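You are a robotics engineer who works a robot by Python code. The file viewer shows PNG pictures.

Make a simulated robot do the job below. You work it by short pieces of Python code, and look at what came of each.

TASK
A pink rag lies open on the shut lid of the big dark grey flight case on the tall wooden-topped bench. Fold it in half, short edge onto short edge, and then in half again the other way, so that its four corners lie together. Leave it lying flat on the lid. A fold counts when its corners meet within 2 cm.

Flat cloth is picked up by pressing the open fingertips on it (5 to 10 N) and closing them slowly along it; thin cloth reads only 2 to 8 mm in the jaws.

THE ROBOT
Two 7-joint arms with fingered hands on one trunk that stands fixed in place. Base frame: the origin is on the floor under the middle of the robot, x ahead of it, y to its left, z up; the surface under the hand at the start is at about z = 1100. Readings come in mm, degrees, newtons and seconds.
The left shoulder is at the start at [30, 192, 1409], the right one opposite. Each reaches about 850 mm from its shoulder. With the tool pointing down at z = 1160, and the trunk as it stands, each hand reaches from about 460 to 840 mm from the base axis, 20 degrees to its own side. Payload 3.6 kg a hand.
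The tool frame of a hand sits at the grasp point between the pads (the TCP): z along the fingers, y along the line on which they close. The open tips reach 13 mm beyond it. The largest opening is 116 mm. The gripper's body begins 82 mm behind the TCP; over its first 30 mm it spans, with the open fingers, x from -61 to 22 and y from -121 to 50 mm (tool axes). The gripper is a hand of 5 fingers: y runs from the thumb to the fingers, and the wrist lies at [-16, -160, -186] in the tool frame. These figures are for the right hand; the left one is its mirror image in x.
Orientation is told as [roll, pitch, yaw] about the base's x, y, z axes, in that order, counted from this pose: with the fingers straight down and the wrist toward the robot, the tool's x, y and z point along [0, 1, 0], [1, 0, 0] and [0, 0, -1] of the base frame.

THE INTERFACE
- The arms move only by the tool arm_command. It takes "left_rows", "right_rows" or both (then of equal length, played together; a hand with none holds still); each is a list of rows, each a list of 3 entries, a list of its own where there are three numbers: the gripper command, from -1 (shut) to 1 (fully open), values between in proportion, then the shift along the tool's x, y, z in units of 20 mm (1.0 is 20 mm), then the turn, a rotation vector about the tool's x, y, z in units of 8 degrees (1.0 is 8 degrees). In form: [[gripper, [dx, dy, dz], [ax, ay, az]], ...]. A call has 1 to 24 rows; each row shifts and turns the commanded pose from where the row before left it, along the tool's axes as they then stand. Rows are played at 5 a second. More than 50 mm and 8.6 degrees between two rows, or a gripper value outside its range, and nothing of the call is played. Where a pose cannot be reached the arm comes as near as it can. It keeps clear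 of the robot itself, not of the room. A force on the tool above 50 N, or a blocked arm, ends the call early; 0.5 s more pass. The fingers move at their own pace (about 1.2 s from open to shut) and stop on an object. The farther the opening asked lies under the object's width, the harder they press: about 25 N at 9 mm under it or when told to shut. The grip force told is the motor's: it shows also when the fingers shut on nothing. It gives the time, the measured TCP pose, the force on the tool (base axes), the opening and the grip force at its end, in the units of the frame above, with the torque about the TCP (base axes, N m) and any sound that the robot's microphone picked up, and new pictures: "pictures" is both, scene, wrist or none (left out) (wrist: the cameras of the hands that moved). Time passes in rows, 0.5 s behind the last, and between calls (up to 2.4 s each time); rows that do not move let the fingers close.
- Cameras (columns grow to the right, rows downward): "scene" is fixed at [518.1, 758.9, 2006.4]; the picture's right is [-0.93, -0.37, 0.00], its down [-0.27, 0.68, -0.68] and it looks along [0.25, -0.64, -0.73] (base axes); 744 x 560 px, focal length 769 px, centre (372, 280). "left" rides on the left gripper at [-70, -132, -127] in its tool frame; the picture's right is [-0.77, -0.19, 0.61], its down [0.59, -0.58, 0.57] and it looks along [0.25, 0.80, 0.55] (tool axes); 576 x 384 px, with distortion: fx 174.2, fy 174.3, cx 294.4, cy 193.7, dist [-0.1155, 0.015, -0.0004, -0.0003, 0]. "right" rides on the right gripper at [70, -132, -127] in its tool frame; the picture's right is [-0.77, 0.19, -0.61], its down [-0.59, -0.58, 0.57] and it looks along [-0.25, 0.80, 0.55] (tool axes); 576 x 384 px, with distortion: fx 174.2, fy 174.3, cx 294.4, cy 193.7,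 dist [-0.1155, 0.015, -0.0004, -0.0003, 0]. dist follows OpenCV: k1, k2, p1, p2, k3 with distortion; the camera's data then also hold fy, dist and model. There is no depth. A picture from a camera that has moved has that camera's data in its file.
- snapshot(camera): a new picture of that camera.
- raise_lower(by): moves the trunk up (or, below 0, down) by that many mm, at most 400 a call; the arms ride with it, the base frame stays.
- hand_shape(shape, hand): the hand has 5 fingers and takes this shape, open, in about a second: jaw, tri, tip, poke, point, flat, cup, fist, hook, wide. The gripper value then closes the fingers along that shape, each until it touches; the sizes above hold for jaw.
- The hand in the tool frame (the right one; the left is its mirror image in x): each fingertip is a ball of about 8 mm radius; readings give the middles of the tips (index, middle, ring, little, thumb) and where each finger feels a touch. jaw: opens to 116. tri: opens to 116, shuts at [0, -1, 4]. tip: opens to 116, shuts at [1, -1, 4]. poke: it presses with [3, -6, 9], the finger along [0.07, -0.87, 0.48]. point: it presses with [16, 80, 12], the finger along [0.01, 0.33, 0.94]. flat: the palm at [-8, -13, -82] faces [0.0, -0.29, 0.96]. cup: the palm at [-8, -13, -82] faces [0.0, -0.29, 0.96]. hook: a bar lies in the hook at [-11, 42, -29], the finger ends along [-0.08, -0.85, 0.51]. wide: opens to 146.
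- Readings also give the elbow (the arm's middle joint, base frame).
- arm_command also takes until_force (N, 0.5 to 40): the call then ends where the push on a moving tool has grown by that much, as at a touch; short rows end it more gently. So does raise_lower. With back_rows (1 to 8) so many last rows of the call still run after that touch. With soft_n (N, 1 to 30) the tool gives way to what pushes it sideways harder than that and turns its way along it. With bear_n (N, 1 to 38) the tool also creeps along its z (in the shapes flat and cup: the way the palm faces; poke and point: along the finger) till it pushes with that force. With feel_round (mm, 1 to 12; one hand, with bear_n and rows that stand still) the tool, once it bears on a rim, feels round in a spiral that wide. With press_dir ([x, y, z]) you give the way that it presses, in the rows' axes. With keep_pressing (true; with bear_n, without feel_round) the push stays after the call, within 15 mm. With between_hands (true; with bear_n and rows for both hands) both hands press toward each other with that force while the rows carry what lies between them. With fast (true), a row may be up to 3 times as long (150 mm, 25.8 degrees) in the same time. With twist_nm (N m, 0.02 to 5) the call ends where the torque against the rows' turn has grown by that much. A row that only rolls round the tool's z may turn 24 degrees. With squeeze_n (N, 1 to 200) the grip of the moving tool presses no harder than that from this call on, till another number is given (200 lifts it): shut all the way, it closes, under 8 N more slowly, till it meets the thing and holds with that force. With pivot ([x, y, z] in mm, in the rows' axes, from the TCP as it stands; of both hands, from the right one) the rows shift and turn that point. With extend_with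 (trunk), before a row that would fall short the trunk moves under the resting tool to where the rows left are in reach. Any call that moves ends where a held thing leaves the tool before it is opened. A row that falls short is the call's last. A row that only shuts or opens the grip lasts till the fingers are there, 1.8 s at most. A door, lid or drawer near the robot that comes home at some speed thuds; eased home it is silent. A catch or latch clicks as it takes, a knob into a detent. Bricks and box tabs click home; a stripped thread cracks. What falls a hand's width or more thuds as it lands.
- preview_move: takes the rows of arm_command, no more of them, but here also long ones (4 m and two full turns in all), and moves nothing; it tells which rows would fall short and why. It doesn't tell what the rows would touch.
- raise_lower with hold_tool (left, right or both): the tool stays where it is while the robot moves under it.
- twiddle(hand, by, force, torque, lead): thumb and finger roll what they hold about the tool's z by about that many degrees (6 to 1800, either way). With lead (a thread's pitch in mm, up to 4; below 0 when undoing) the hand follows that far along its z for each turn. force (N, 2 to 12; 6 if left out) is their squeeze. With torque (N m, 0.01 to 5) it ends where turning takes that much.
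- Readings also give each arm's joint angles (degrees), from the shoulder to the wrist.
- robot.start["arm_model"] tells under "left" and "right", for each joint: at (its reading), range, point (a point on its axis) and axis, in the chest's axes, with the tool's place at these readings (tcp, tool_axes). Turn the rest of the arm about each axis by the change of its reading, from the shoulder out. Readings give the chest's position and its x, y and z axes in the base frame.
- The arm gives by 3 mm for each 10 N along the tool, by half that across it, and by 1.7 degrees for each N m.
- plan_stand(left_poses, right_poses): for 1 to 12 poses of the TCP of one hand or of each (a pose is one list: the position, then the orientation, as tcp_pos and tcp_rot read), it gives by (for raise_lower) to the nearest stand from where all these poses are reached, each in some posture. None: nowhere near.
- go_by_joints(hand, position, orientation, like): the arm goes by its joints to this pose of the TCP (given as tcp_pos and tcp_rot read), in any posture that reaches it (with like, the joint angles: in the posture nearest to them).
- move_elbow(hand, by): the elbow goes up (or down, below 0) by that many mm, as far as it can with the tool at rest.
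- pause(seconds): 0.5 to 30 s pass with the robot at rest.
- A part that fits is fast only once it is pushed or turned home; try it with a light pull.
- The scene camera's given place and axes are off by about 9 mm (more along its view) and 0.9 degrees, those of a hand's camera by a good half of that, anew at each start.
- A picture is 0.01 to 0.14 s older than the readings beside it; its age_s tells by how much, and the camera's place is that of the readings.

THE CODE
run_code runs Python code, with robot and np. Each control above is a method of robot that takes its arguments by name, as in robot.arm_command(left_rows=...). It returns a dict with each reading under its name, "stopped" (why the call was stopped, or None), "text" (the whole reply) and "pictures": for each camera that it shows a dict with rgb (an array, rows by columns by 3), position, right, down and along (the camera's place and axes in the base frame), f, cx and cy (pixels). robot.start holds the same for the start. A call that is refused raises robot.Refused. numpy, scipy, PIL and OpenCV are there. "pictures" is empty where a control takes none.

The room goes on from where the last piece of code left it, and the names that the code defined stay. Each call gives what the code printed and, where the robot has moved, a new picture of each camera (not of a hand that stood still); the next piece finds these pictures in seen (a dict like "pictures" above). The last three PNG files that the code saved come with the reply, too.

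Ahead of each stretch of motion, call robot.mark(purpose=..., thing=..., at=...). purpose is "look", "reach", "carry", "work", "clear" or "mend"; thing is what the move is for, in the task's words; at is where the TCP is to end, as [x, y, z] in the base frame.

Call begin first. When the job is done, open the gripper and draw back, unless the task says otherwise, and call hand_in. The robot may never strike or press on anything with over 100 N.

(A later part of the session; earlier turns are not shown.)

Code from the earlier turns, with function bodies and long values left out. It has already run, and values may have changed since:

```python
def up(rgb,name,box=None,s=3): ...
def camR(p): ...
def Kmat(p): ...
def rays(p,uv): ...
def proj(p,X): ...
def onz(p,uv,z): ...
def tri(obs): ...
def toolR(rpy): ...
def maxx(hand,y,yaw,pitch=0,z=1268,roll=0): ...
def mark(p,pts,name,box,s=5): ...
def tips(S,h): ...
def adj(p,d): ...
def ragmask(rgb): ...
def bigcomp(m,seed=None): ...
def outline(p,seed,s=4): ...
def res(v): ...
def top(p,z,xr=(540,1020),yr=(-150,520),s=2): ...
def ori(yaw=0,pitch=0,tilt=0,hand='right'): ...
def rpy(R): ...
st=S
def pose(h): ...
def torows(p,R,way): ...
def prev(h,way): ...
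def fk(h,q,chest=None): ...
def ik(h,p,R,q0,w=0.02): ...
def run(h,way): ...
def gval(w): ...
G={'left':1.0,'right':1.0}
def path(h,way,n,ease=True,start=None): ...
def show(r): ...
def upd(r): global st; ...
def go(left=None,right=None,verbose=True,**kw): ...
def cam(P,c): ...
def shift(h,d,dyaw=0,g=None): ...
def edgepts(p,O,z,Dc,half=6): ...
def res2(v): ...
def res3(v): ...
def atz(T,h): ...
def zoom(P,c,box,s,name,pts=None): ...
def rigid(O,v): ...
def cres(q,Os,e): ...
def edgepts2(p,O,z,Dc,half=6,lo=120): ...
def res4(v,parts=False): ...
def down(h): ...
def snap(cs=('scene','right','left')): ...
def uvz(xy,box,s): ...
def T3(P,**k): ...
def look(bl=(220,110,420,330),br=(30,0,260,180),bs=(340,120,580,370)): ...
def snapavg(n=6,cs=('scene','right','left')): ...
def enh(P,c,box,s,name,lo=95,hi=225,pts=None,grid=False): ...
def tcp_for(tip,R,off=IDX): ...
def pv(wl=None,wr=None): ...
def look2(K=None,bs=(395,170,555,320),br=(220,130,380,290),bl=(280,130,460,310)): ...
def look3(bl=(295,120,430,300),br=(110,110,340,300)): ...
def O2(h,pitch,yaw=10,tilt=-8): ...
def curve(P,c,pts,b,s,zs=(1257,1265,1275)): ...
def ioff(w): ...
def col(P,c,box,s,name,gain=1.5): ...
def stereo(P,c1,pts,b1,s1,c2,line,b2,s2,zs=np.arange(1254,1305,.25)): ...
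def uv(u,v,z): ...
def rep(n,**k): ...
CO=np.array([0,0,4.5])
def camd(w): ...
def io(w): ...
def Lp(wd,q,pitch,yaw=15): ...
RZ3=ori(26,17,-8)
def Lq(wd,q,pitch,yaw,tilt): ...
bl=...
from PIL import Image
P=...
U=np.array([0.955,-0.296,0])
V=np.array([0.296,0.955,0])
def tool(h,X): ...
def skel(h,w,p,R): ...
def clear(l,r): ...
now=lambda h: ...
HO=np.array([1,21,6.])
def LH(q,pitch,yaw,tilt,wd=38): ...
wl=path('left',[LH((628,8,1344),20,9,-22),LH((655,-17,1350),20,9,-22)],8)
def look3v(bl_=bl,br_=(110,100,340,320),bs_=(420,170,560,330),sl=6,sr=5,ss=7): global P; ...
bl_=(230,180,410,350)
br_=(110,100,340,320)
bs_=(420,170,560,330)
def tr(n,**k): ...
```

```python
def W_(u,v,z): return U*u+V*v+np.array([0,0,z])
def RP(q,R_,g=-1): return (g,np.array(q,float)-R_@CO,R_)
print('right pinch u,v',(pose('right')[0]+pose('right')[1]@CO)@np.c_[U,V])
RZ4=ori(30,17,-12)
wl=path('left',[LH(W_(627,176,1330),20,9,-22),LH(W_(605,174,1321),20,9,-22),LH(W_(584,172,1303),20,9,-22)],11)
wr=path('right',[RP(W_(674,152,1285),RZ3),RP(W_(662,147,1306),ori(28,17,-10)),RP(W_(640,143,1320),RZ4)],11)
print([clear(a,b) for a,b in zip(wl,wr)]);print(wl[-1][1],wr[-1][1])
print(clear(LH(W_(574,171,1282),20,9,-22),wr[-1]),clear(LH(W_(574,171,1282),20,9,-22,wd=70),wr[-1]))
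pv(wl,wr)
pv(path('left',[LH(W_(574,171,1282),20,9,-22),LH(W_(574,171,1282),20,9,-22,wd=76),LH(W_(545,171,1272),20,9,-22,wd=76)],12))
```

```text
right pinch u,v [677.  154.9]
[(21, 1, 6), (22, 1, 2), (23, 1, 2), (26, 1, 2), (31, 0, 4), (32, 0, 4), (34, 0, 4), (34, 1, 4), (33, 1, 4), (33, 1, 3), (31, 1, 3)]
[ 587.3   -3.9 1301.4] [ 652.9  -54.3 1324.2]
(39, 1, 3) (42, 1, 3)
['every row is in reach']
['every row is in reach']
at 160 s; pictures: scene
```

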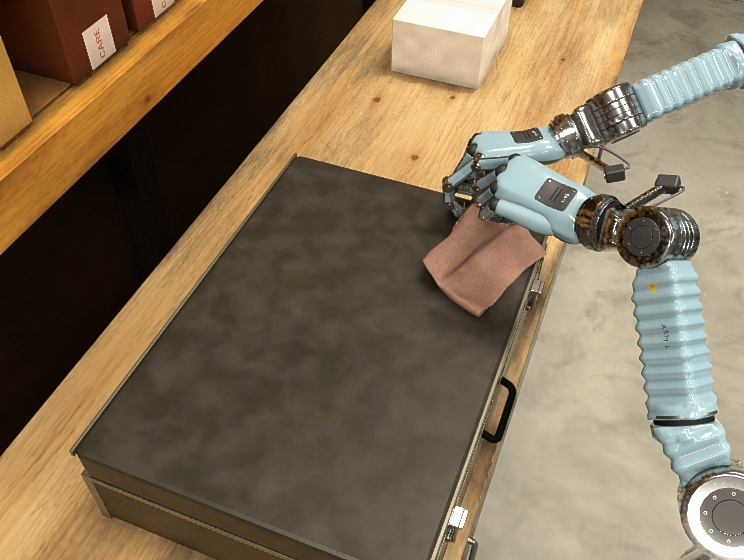

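```python
wr=path('right',[RP(W_(674,153,1285),RZ3),RP(W_(660,150,1306),ori(28,17,-10)),RP(W_(634,146,1319),RZ4)],11)
print([clear(a,b) for a,b in zip(wl,wr)])
if pv(wl,wr):
    robot.mark(purpose='work',thing='pink rag, second fold',at=wl[-1][1].round().tolist())
    go(left=wl,right=wr,verbose=False)
    bl_=(200,170,400,330);br_=(130,90,350,290);bs_=(420,170,560,330)
    look3v(bl_,br_,bs_)
```

```text
[(20, 1, 6), (22, 1, 2), (22, 1, 2), (24, 1, 2), (27, 0, 4), (29, 0, 4), (29, 0, 4), (29, 1, 4), (28, 1, 4), (27, 1, 3), (26, 1, 3)]
['every row is in reach']
stopped None; time_s 163.0; left_tcp_pos [585.8, -2.3, 1301.2]; left_tcp_rot [-22.0, -20.1, -9.0]; left_wrist_force [0.3, -0.7, -0.8]; left_gripper_width 38.3; left_grasp_force 0.0; right_tcp_pos [647.6, -50.6, 1322.2]; right_tcp_rot [12.1, -17.0, 29.9]; right_wrist_force [-0.4, 0.1, -0.1]; right_gripper_width 10.2; right_grasp_force 10.1;
at 163 s; pictures: scene, right, left, l.png, r.png, s.png
```

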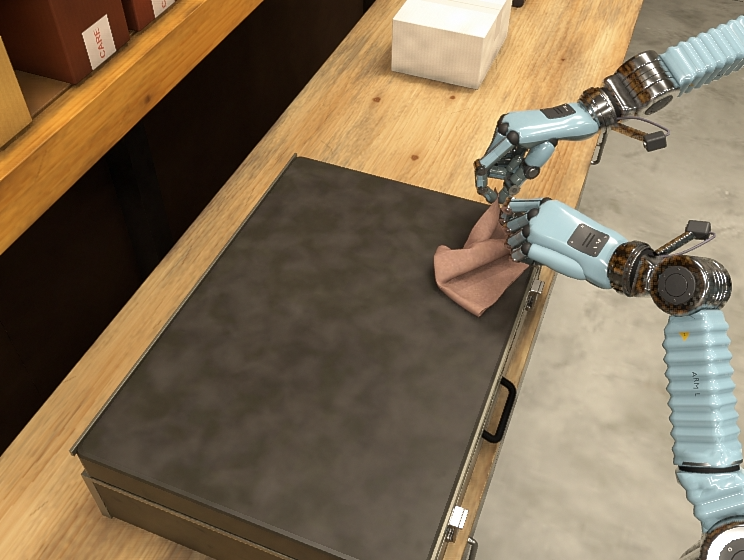

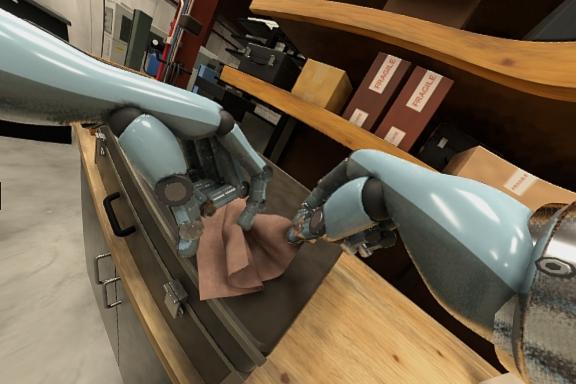

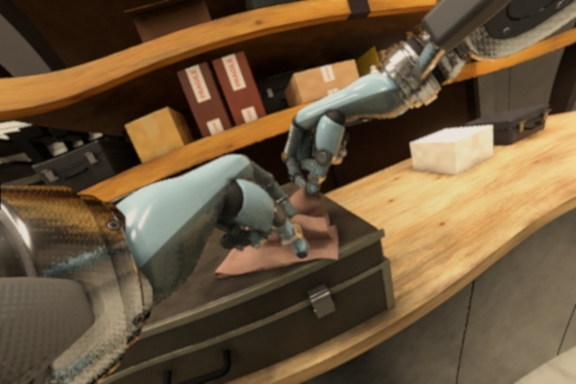

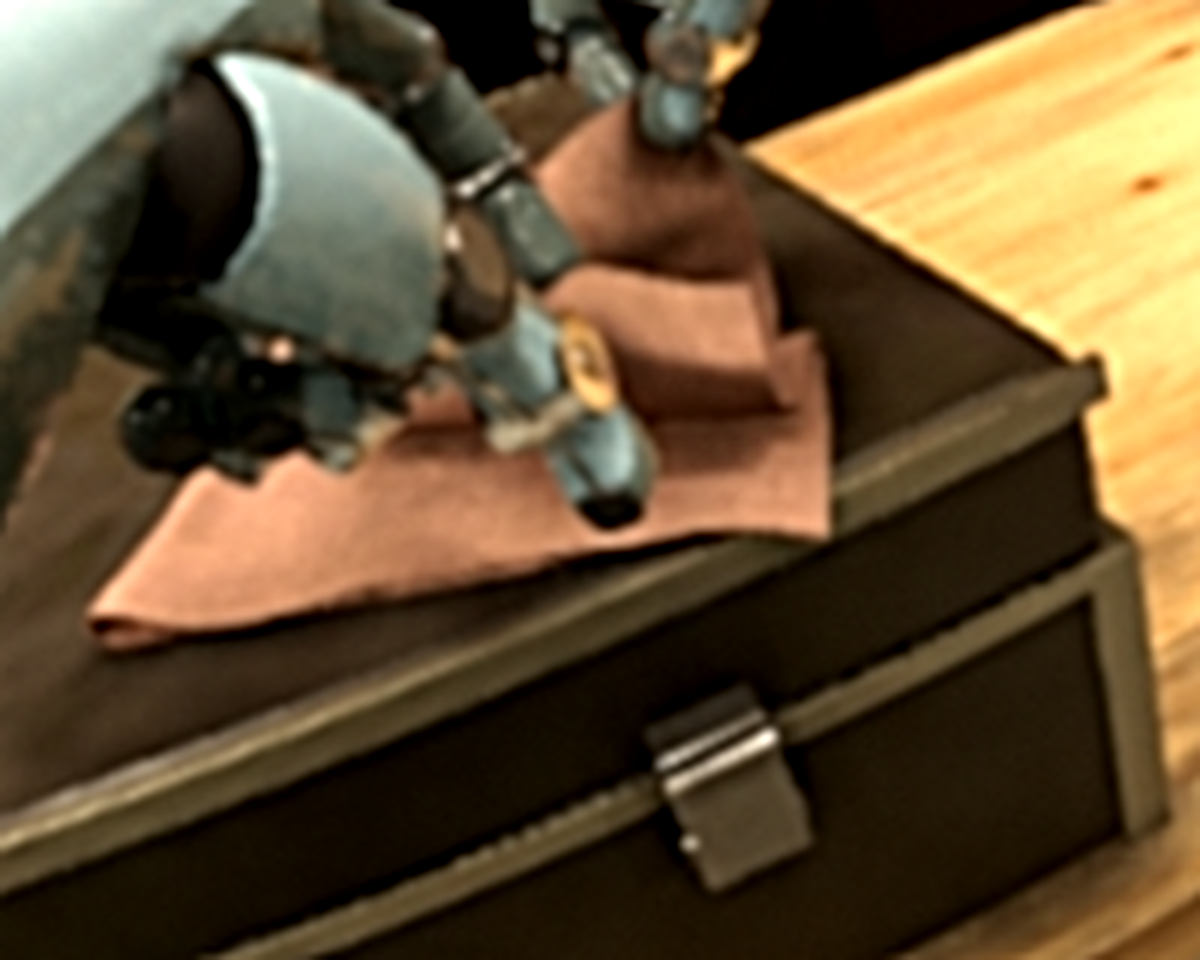

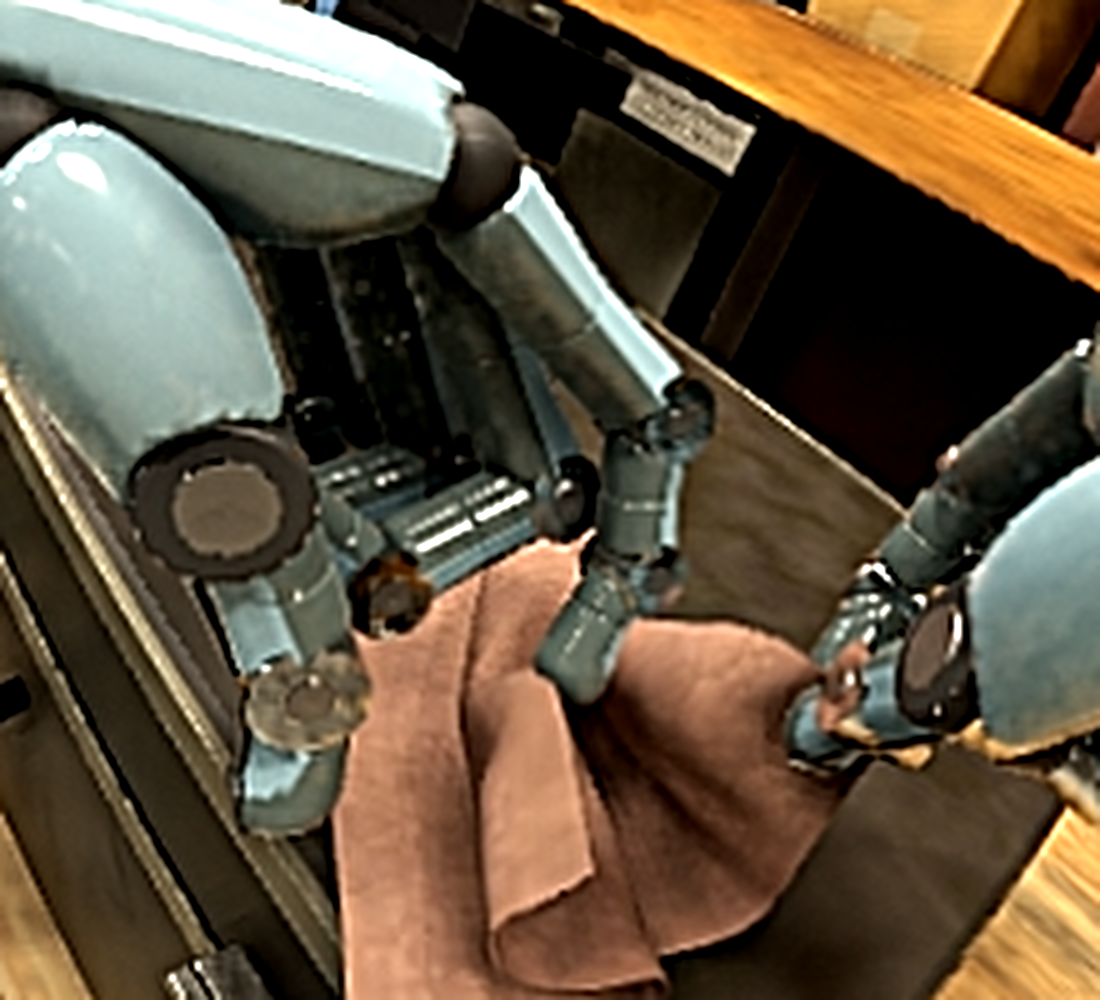

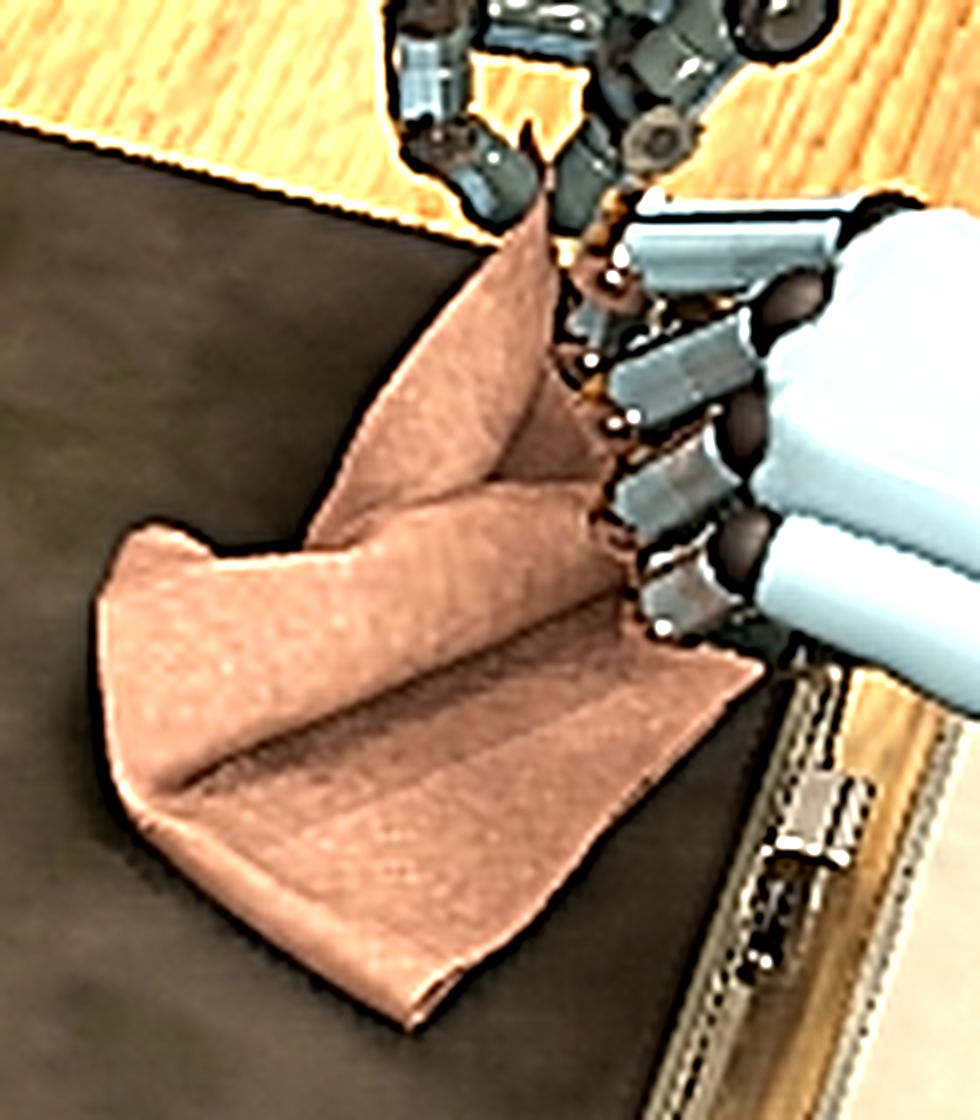

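```python
br2=(180,190,310,310);col(P,'right',br2,9,'/tmp/r.png')
bl2=(270,190,360,275);col(P,'left',bl2,12,'/tmp/l.png')
```

```text
at 163 s; pictures: r.png, l.png
```

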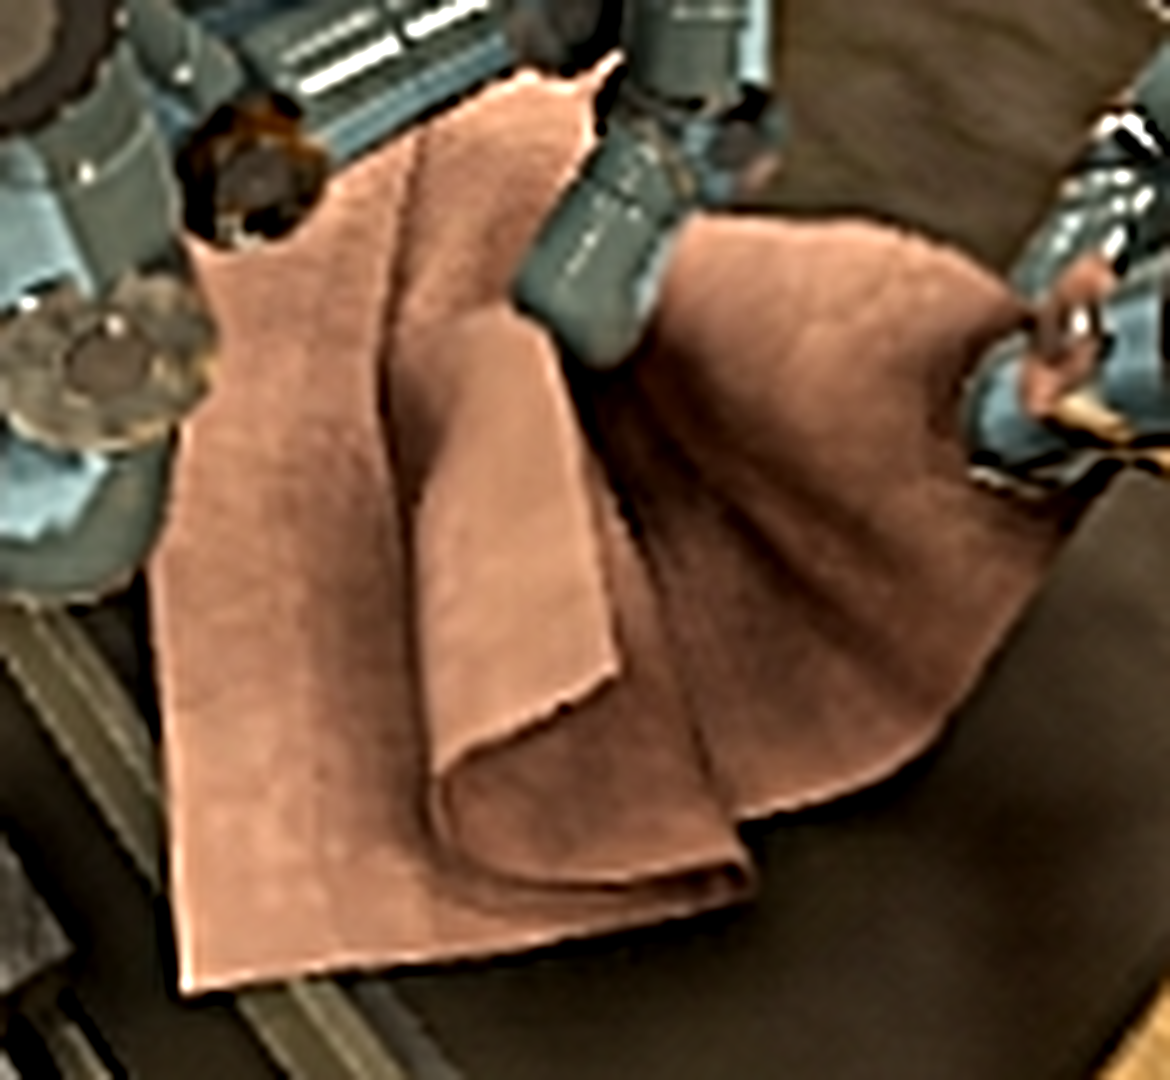

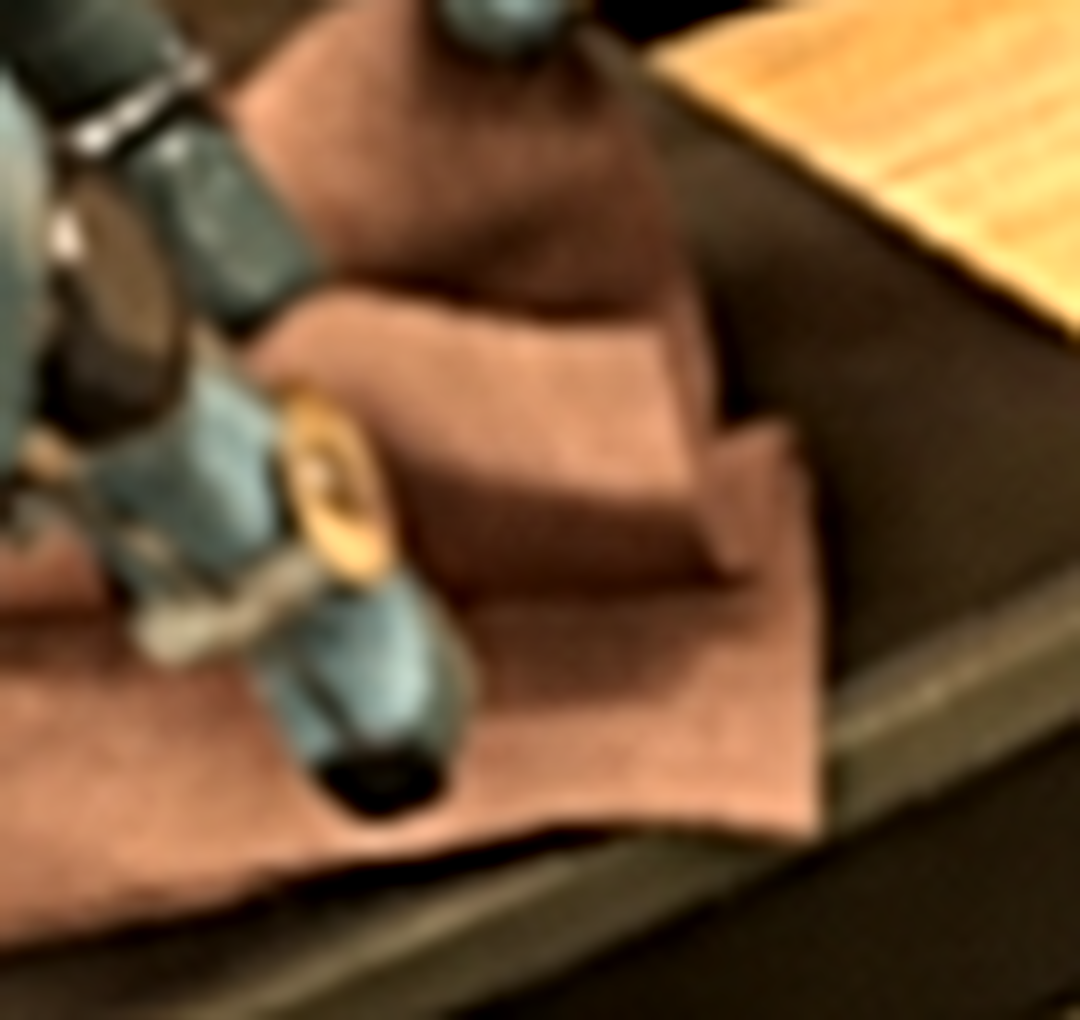

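```python
tr('far corner',left=((657,328),bl2,12),right=((620,668),br2,9))
tr('crease1',left=((700,505),bl2,12),right=((440,775),br2,9))
tr('crease2',left=((728,580),bl2,12),right=((480,868),br2,9))
tr('fold',left=((785,425),bl2,12),right=((745,872),br2,9))
tr('near',left=((820,835),bl2,12),right=((183,993),br2,9))
tr('handle',left=((290,312),bl2,12),right=((515,308),br2,9))
tr('left top?',scene=((100,600),bs_,7),right=((525,70),br2,9))
tr('left top2?',scene=((150,525),bs_,7),right=((620,55),br2,9))
curve(P,'scene',[(100,600),(150,525),(215,555),(310,548),(490,480)],bs_,7,zs=(1270,1285,1300,1315))
print(tips(st,'left')[[0,4]])
```

```text
far corner [ 594.1  -44.6 1293.1] 0.1 u,v 580.6 133.3
crease1 [ 580.5  -39.9 1280.2] 0.2 u,v 566.2 133.8
crease2 [ 589.8  -43.5 1263.3] 1.2 u,v 576.1 133.0
fold [ 613.7  -61.4 1263.7] 0.3 u,v 604.2 123.0
near [ 561.7  -36.3 1253.4] 0.4 u,v 547.1 131.6
handle [ 601.8  -10.  1307.9] 0.3 u,v 577.7 168.6
left top? [ 692.3   65.6 1278.3] 7.2 u,v 641.7 267.6
left top2? [ 690.7   50.9 1290.8] 4.7 u,v 644.5 253.1
scene (100, 600) [array([ 704.6,   46.8, 1270. ]), array([ 700.7,   61.3, 1285. ]), array([ 696.9,   75.9, 1300. ]), array([ 693. ,   90.5, 1315. ])]
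scene (150, 525) [array([ 702. ,   22.8, 1270. ]), array([ 698.2,   37.8, 1285. ]), array([ 694.5,   52.9, 1300. ]), array([ 690.7,   67.9, 1315. ])]
scene (215, 555) [array([ 687.3,   26.1, 1270. ]), array([ 683.8,   41. , 1285. ]), array([ 680.3,   56. , 1300. ]), array([ 676.8,   71. , 1315. ])]
scene (310, 548) [array([ 670.3,   17. , 1270. ]), array([ 667.1,   32.1, 1285. ]), array([ 664. ,   47.3, 1300. ]), array([ 660.8,   62.4, 1315. ])]
scene (490, 480) [array([ 642.2,  -15.6, 1270. ]), array([ 639.6,    0.1, 1285. ]), array([ 637. ,   15.9, 1300. ]), array([ 634.4,   31.7, 1315. ])]
[[ 610.8   -7.  1307.3]
 [ 560.5   -0.7 1288.2]]
at 163 s; pictures: none, as the robot has not moved
```

```python
RL=O2('left',22,9,-22);RL0=O2('left',20,9,-22)
def LP(q,R_,wd=6): return (gval(wd),np.array(q,float)-R_@CO,R_)
pl,Rl=pose('left');pc=pl+Rl@CO;print(pc@np.c_[U,V],pc[2])
wl=path('left',[LP(W_(581,172,1311),RL0,8)],3,ease=False)
wl+=path('left',[LP(W_(597,172,1321),RL0),LP(W_(609,172,1315),RL),LP(W_(603,172,1302),RL)],7,start=wl[-1][1:])
wl=wl[:3]+[(gval(6),w[1],w[2]) for w in wl[3:]]
wr=path('right',[RP(W_(648,147,1314),RZ4),RP(W_(655,148,1308),RZ4)],10)
print([clear(a,b) for a,b in zip(wl,wr)],[round((w[0]+1)*58) for w in wl])
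if pv(wl,wr):
    robot.mark(purpose='mend',thing='pink rag, inner crease rolled back to the middle',at=wl[-1][1].round().tolist())
    go(left=wl,right=wr,verbose=False)
    bl_=(230,170,380,300);br_=(150,170,320,320)
    look3v(bl_,br_,bs_,8,7)
```

```text
[561.8 169.7] 1297.281791371936
[(28, 1, 3), (29, 1, 3), (29, 1, 3), (29, 1, 4), (28, 1, 4), (27, 1, 4), (22, 1, 0), (21, 1, 0), (22, 1, 0), (24, 1, 3)] [28, 18, 8, 6, 6, 6, 6, 6, 6, 6]
['every row is in reach']
stopped None; time_s 166.2; left_tcp_pos [626.6, -12.9, 1306.3]; left_tcp_rot [-21.9, -21.6, -9.2]; left_wrist_force [0.1, -0.3, 0.0]; left_gripper_width 3.3; left_grasp_force 1.3; right_tcp_pos [670.8, -51.4, 1316.2]; right_tcp_rot [12.1, -17.0, 29.9]; right_wrist_force [-0.3, 0.1, -0.1]; right_gripper_width 10.2; right_grasp_force 9.8;
at 166 s; pictures: scene, right, left, l.png, r.png, s.png
```

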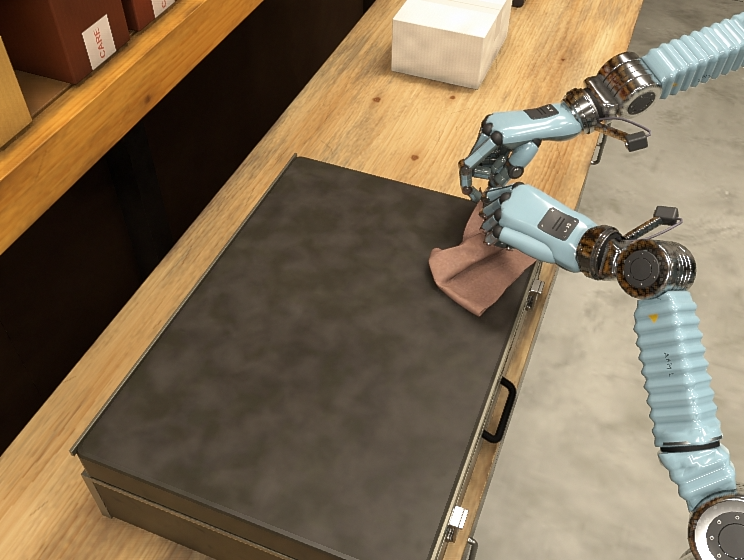

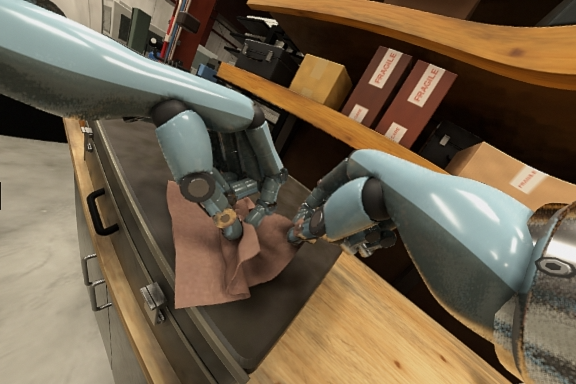

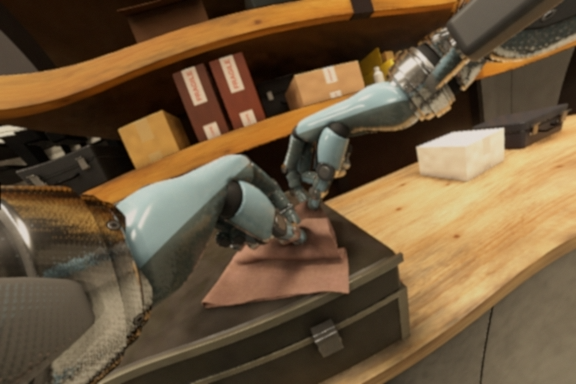

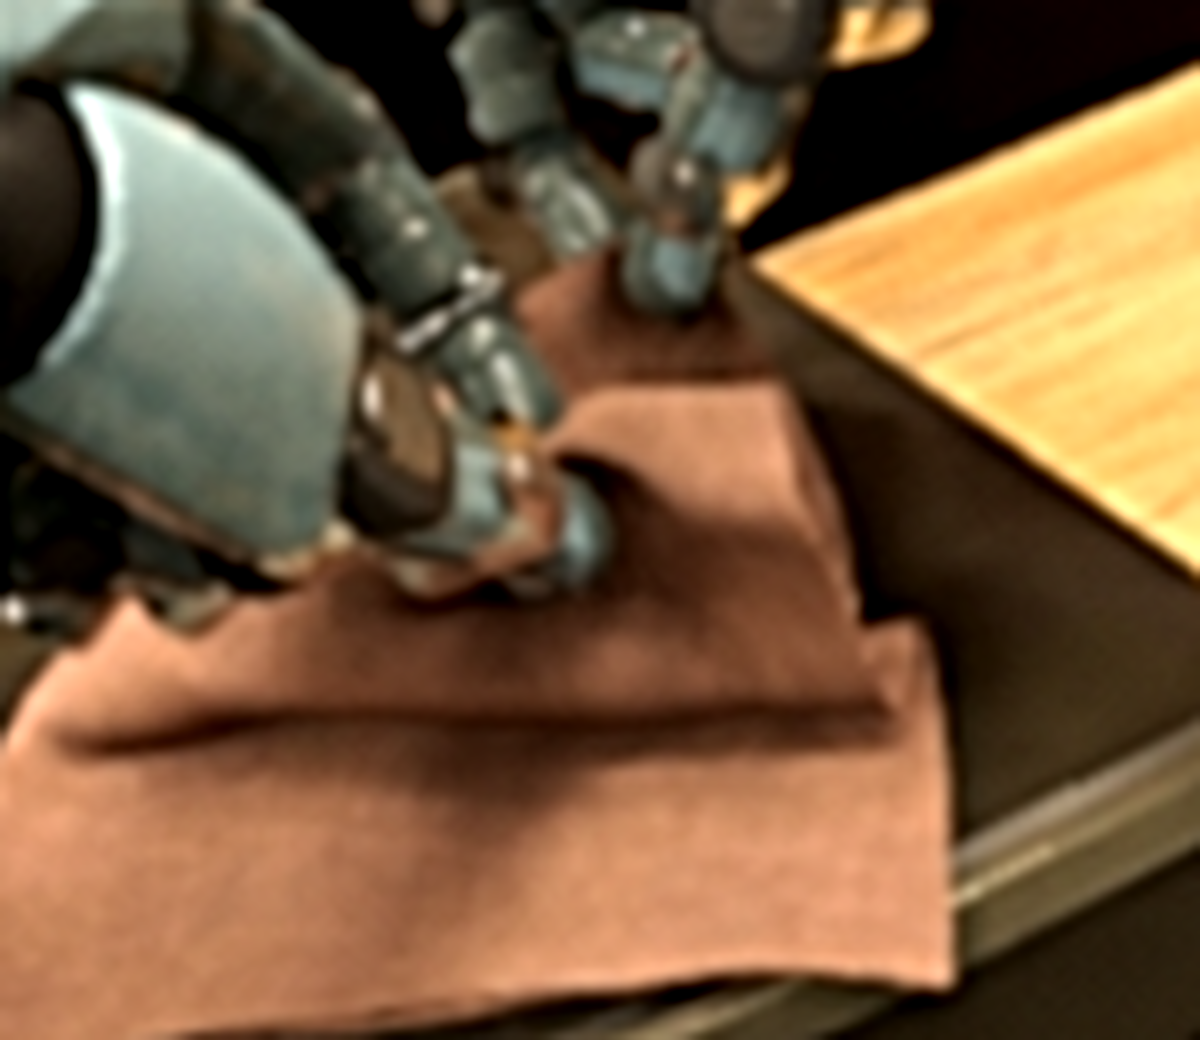

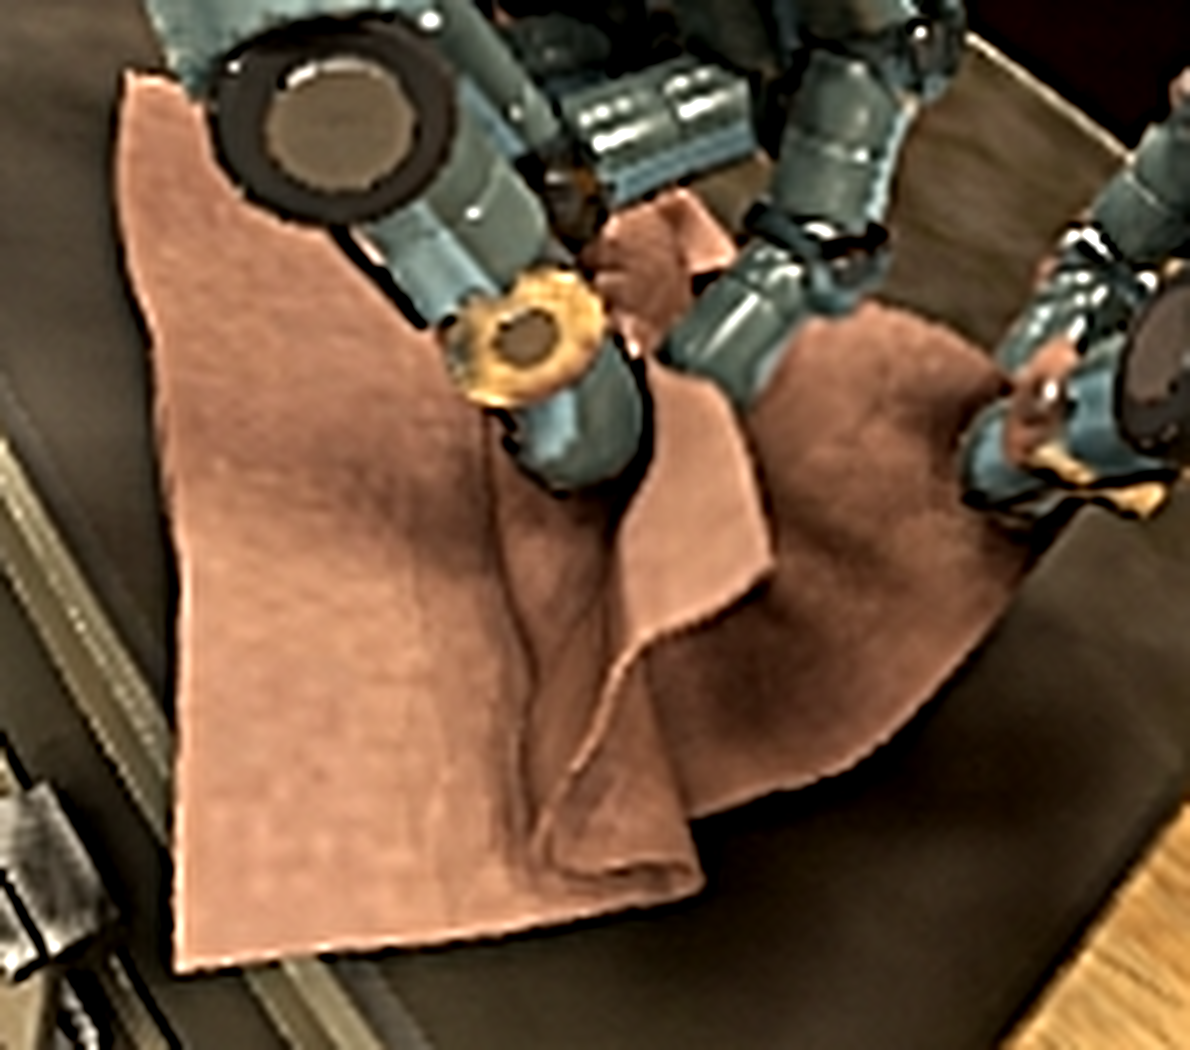

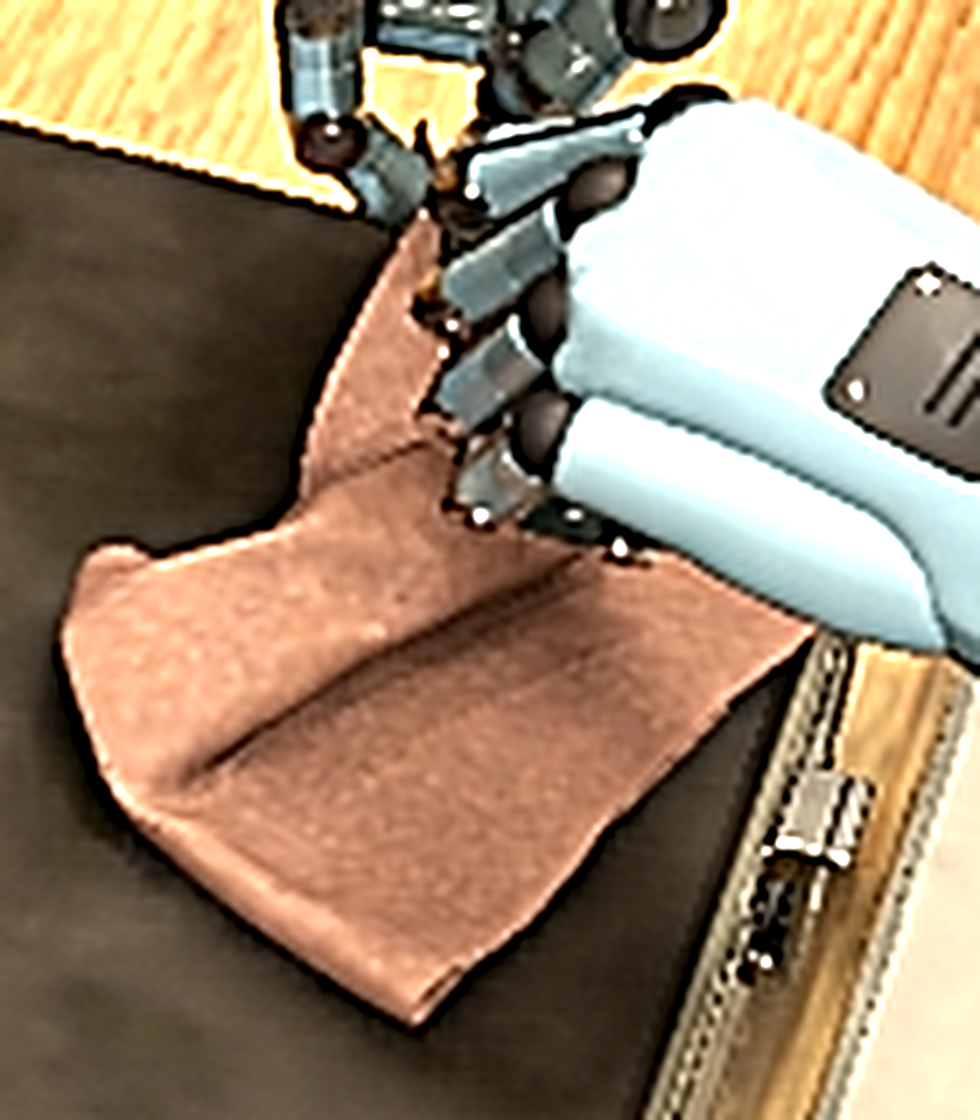

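```python
tr('far corner',left=((785,380),bl_,8),right=((775,570),br_,7))
tr('crease1',left=((820,530),bl_,8),right=((635,650),br_,7))
tr('front bend',left=((890,712),bl_,8),right=((535,855),br_,7))
tr('fold',left=((920,622),bl_,8),right=((702,880),br_,7))
tr('near',left=((955,990),bl_,8),right=((177,970),br_,7))
tr('left top',scene=((125,548),bs_,7),right=((738,262),br_,7))
tr('left top2',scene=((65,630),bs_,7),right=((680,190),br_,7))
print(tips(st,'left')[[0,4]],st['left_fingertips'])
```

```text
far corner [ 610.9  -51.7 1309.5] 0.9 u,v 598.7 131.5
crease1 [ 600.4  -46.4 1294. ] 2.6 u,v 587.2 133.4
front bend [ 597.2  -48.8 1262.2] 0.1 u,v 584.7 130.2
fold [ 615.1  -62.8 1259.3] 0.2 u,v 606.0 122.1
near [ 560.5  -35.9 1253. ] 0.5 u,v 545.9 131.7
left top [ 704.8   32.4 1272.6] 0.7 u,v 663.5 239.6
left top2 [ 709.    58.1 1272.5] 1.0 u,v 659.9 265.4
[[ 631.9  -17.1 1305.8]
 [ 614.5  -14.6 1298.9]] [[-2.1, 5.3, 3.7], [8.9, -20.1, -47.0], [26.3, -26.7, -55.9], [36.7, -29.6, -64.4], [-2.4, -13.6, 3.7]]
at 166 s; pictures: none, as the robot has not moved
```

```python
def Lidx(q,R_,wd=6): return (gval(wd),np.array(q,float)-R_@np.array([-2,5.3,3.7]),R_)
def Ridx(q,R_,wd=10):
    k=(max(wd,10)-10)/28.;return (gval(wd) if wd>10 else -1,np.array(q,float)-R_@np.array([1.5,6.8+19.2*k,3.9]),R_)
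res_=[]
ql=W_(625,171,1328);qr=W_(621,144,1327)
for ly in (9,15,22):
  for lt in (-22,-28):
    for ry in (30,22,15,8):
      for rt in (-12,-20,-28):
        l=Lidx(ql,O2('left',20,ly,lt));c=min(clear(l,Ridx(qr,ori(ry,15,rt),w)) for w in (10,34))
        res_.append((c,ly,lt,ry,rt))
for x in sorted(res_,reverse=True)[:40]: print(x)
for ry,rt in [(22,-20),(15,-20),(15,-28),(8,-20),(8,-28)]:
    print(ry,rt,end=' ');pv(wr=path('right',[Ridx(qr,ori(ry,15,rt)),Ridx(qr,ori(ry,15,rt),34),Ridx(W_(572,144,1280),ori(ry,20,rt))],16))
```

```text
((8, 3, 0), 9, -22, 8, -28)
((8, 3, 0), 9, -28, 8, -28)
((8, 0, 1), 9, -28, 8, -20)
((7, 1, 1), 15, -22, 8, -28)
((7, 1, 1), 15, -28, 8, -28)
((6, 1, 1), 22, -28, 8, -28)
((6, 1, 1), 15, -22, 8, -20)
((6, 1, 1), 15, -28, 8, -20)
((6, 0, 1), 9, -22, 15, -28)
((6, 0, 1), 9, -28, 15, -20)
((6, 0, 1), 9, -28, 15, -28)
((5, 1, 1), 22, -22, 8, -28)
((5, 1, 1), 22, -28, 8, -20)
((5, 1, 1), 15, -22, 15, -28)
((5, 1, 1), 15, -28, 15, -20)
((5, 1, 1), 15, -28, 15, -28)
((5, 1, 1), 15, -28, 8, -12)
((5, 0, 1), 9, -22, 15, -20)
((5, 0, 1), 9, -28, 15, -12)
((4, 1, 1), 22, -22, 8, -20)
((4, 1, 1), 22, -28, 15, -28)
((4, 1, 1), 22, -28, 8, -12)
((4, 1, 1), 15, -22, 15, -20)
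((4, 0, 1), 15, -28, 15, -12)
((4, 0, 1), 9, -22, 22, -28)
((4, 0, 1), 9, -28, 22, -20)
((4, 0, 1), 9, -28, 22, -28)
((3, 1, 1), 22, -22, 15, -28)
((3, 1, 1), 22, -22, 8, -12)
((3, 1, 1), 22, -28, 15, -20)
((3, 1, 1), 15, -22, 22, -28)
((3, 1, 1), 15, -22, 15, -12)
((3, 0, 1), 15, -28, 22, -20)
((3, 0, 1), 15, -28, 22, -28)
((3, 0, 1), 9, -22, 22, -20)
((3, 0, 1), 9, -28, 22, -12)
((2, 1, 1), 22, -22, 15, -20)
((2, 1, 1), 22, -28, 22, -28)
((2, 1, 1), 22, -28, 15, -12)
((2, 1, 1), 15, -22, 22, -20)
22 -20 ['every row is in reach']
15 -20 ['every row is in reach']
15 -28 ['every row is in reach']
8 -20 ['every row is in reach']
8 -28 ['every row is in reach']
at 166 s; pictures: scene
```

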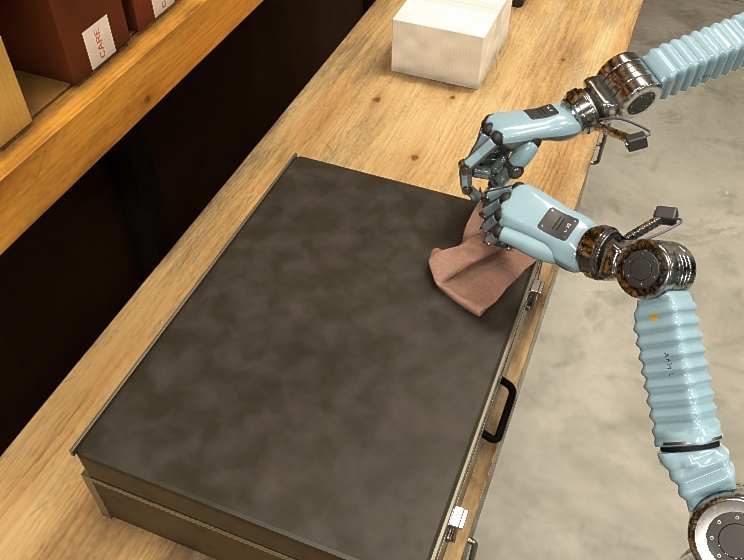

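```python
RR=ori(12,14,-20)
qr=W_(626,143,1327)
wr=path('right',[Ridx(W_(645,148,1324),ori(22,16,-16)),Ridx(qr,RR)],7)
wr+=[Ridx(qr,RR,w) for w in (18,26,34,34)]
ql0=tips(st,'left')[0]
wl=path('left',[Lidx(ql0+[0,0,-8]+V*3,O2('left',21,12,-24))],7);wl+=[wl[-1]]*4
cd=lambda l,r:round(float(np.linalg.norm(l[1]+l[2]@[-70,-132,-127]-r[1]-r[2]@[70,-132,-127])))
print([clear(a,b) for a,b in zip(wl,wr)],[cd(a,b) for a,b in zip(wl,wr)])
# dry run of the following rise as well
wl2=path('left',[Lidx(W_(613,171,1322),O2('left',21,12,-24)),Lidx(W_(624,171,1330),O2('left',21,12,-24))],5,start=wl[-1][1:])
print([clear(a,wr[-1]) for a in wl2],cd(wl2[-1],wr[-1]))
ok=pv(wl+wl2+[wl2[-1]]*3,wr+[wr[-1]]*5+[Ridx(qr,RR,w) for w in (26,18,10)])
```

```text
[(20, 1, 3), (19, 1, 3), (19, 1, 0), (18, 1, 0), (19, 1, 0), (19, 1, 0), (20, 1, 0), (20, 1, 0), (20, 1, 0), (20, 1, 0), (20, 1, 0)] [111, 108, 106, 102, 99, 97, 95, 95, 94, 95, 95]
[(17, 1, 0), (15, 1, 0), (12, 1, 0), (10, 1, 1), (8, 1, 1)] 78
['every row is in reach']
at 166 s; pictures: scene
```

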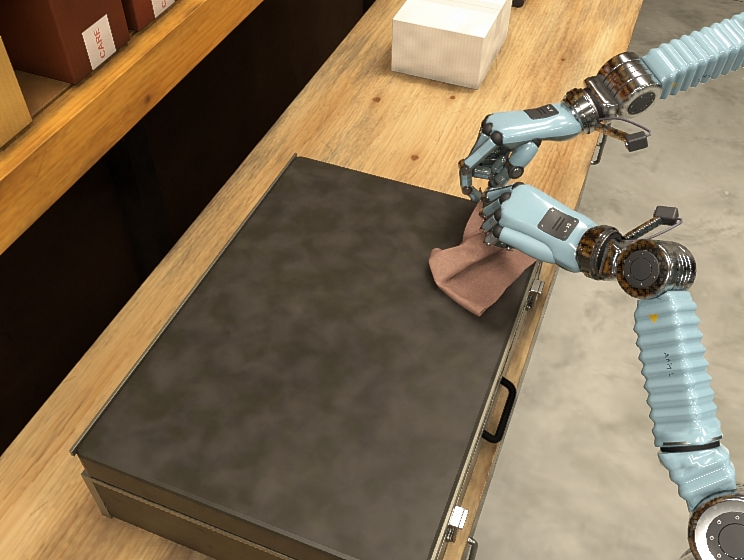

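```python
robot.mark(purpose='mend',thing='pink rag, outer corner brought to the inner corner',at=wr[6][1].round().tolist())
go(left=wl[:7],right=wr[:7],verbose=False)
bl_=(250,150,380,290);br_=(170,150,340,330)
look3v(bl_,br_,bs_,8,6)
for h in ('left','right'): t_=tips(st,h)[[0,4]];print(h,np.c_[t_@U,t_@V,t_[:,2]].round(1).tolist())
```

```text
stopped None; time_s 168.1; left_tcp_pos [627.8, -11.0, 1297.5]; left_tcp_rot [-23.9, -21.2, -11.8]; left_wrist_force [-0.4, -0.4, -0.1]; left_gripper_width 7.3; left_grasp_force 3.7; right_tcp_pos [633.9, -54.3, 1327.1]; right_tcp_rot [19.7, -14.1, 12.3]; right_wrist_force [-1.0, -1.0, -0.1]; right_gripper_width 10.2; right_grasp_force 10.1; 
left [[606.7, 171.8, 1295.6], [592.6, 171.4, 1290.0]]
right [[626.4, 141.9, 1325.8], [612.9, 134.9, 1323.4]]
at 168 s; pictures: scene, right, left, l.png, r.png, s.png
```

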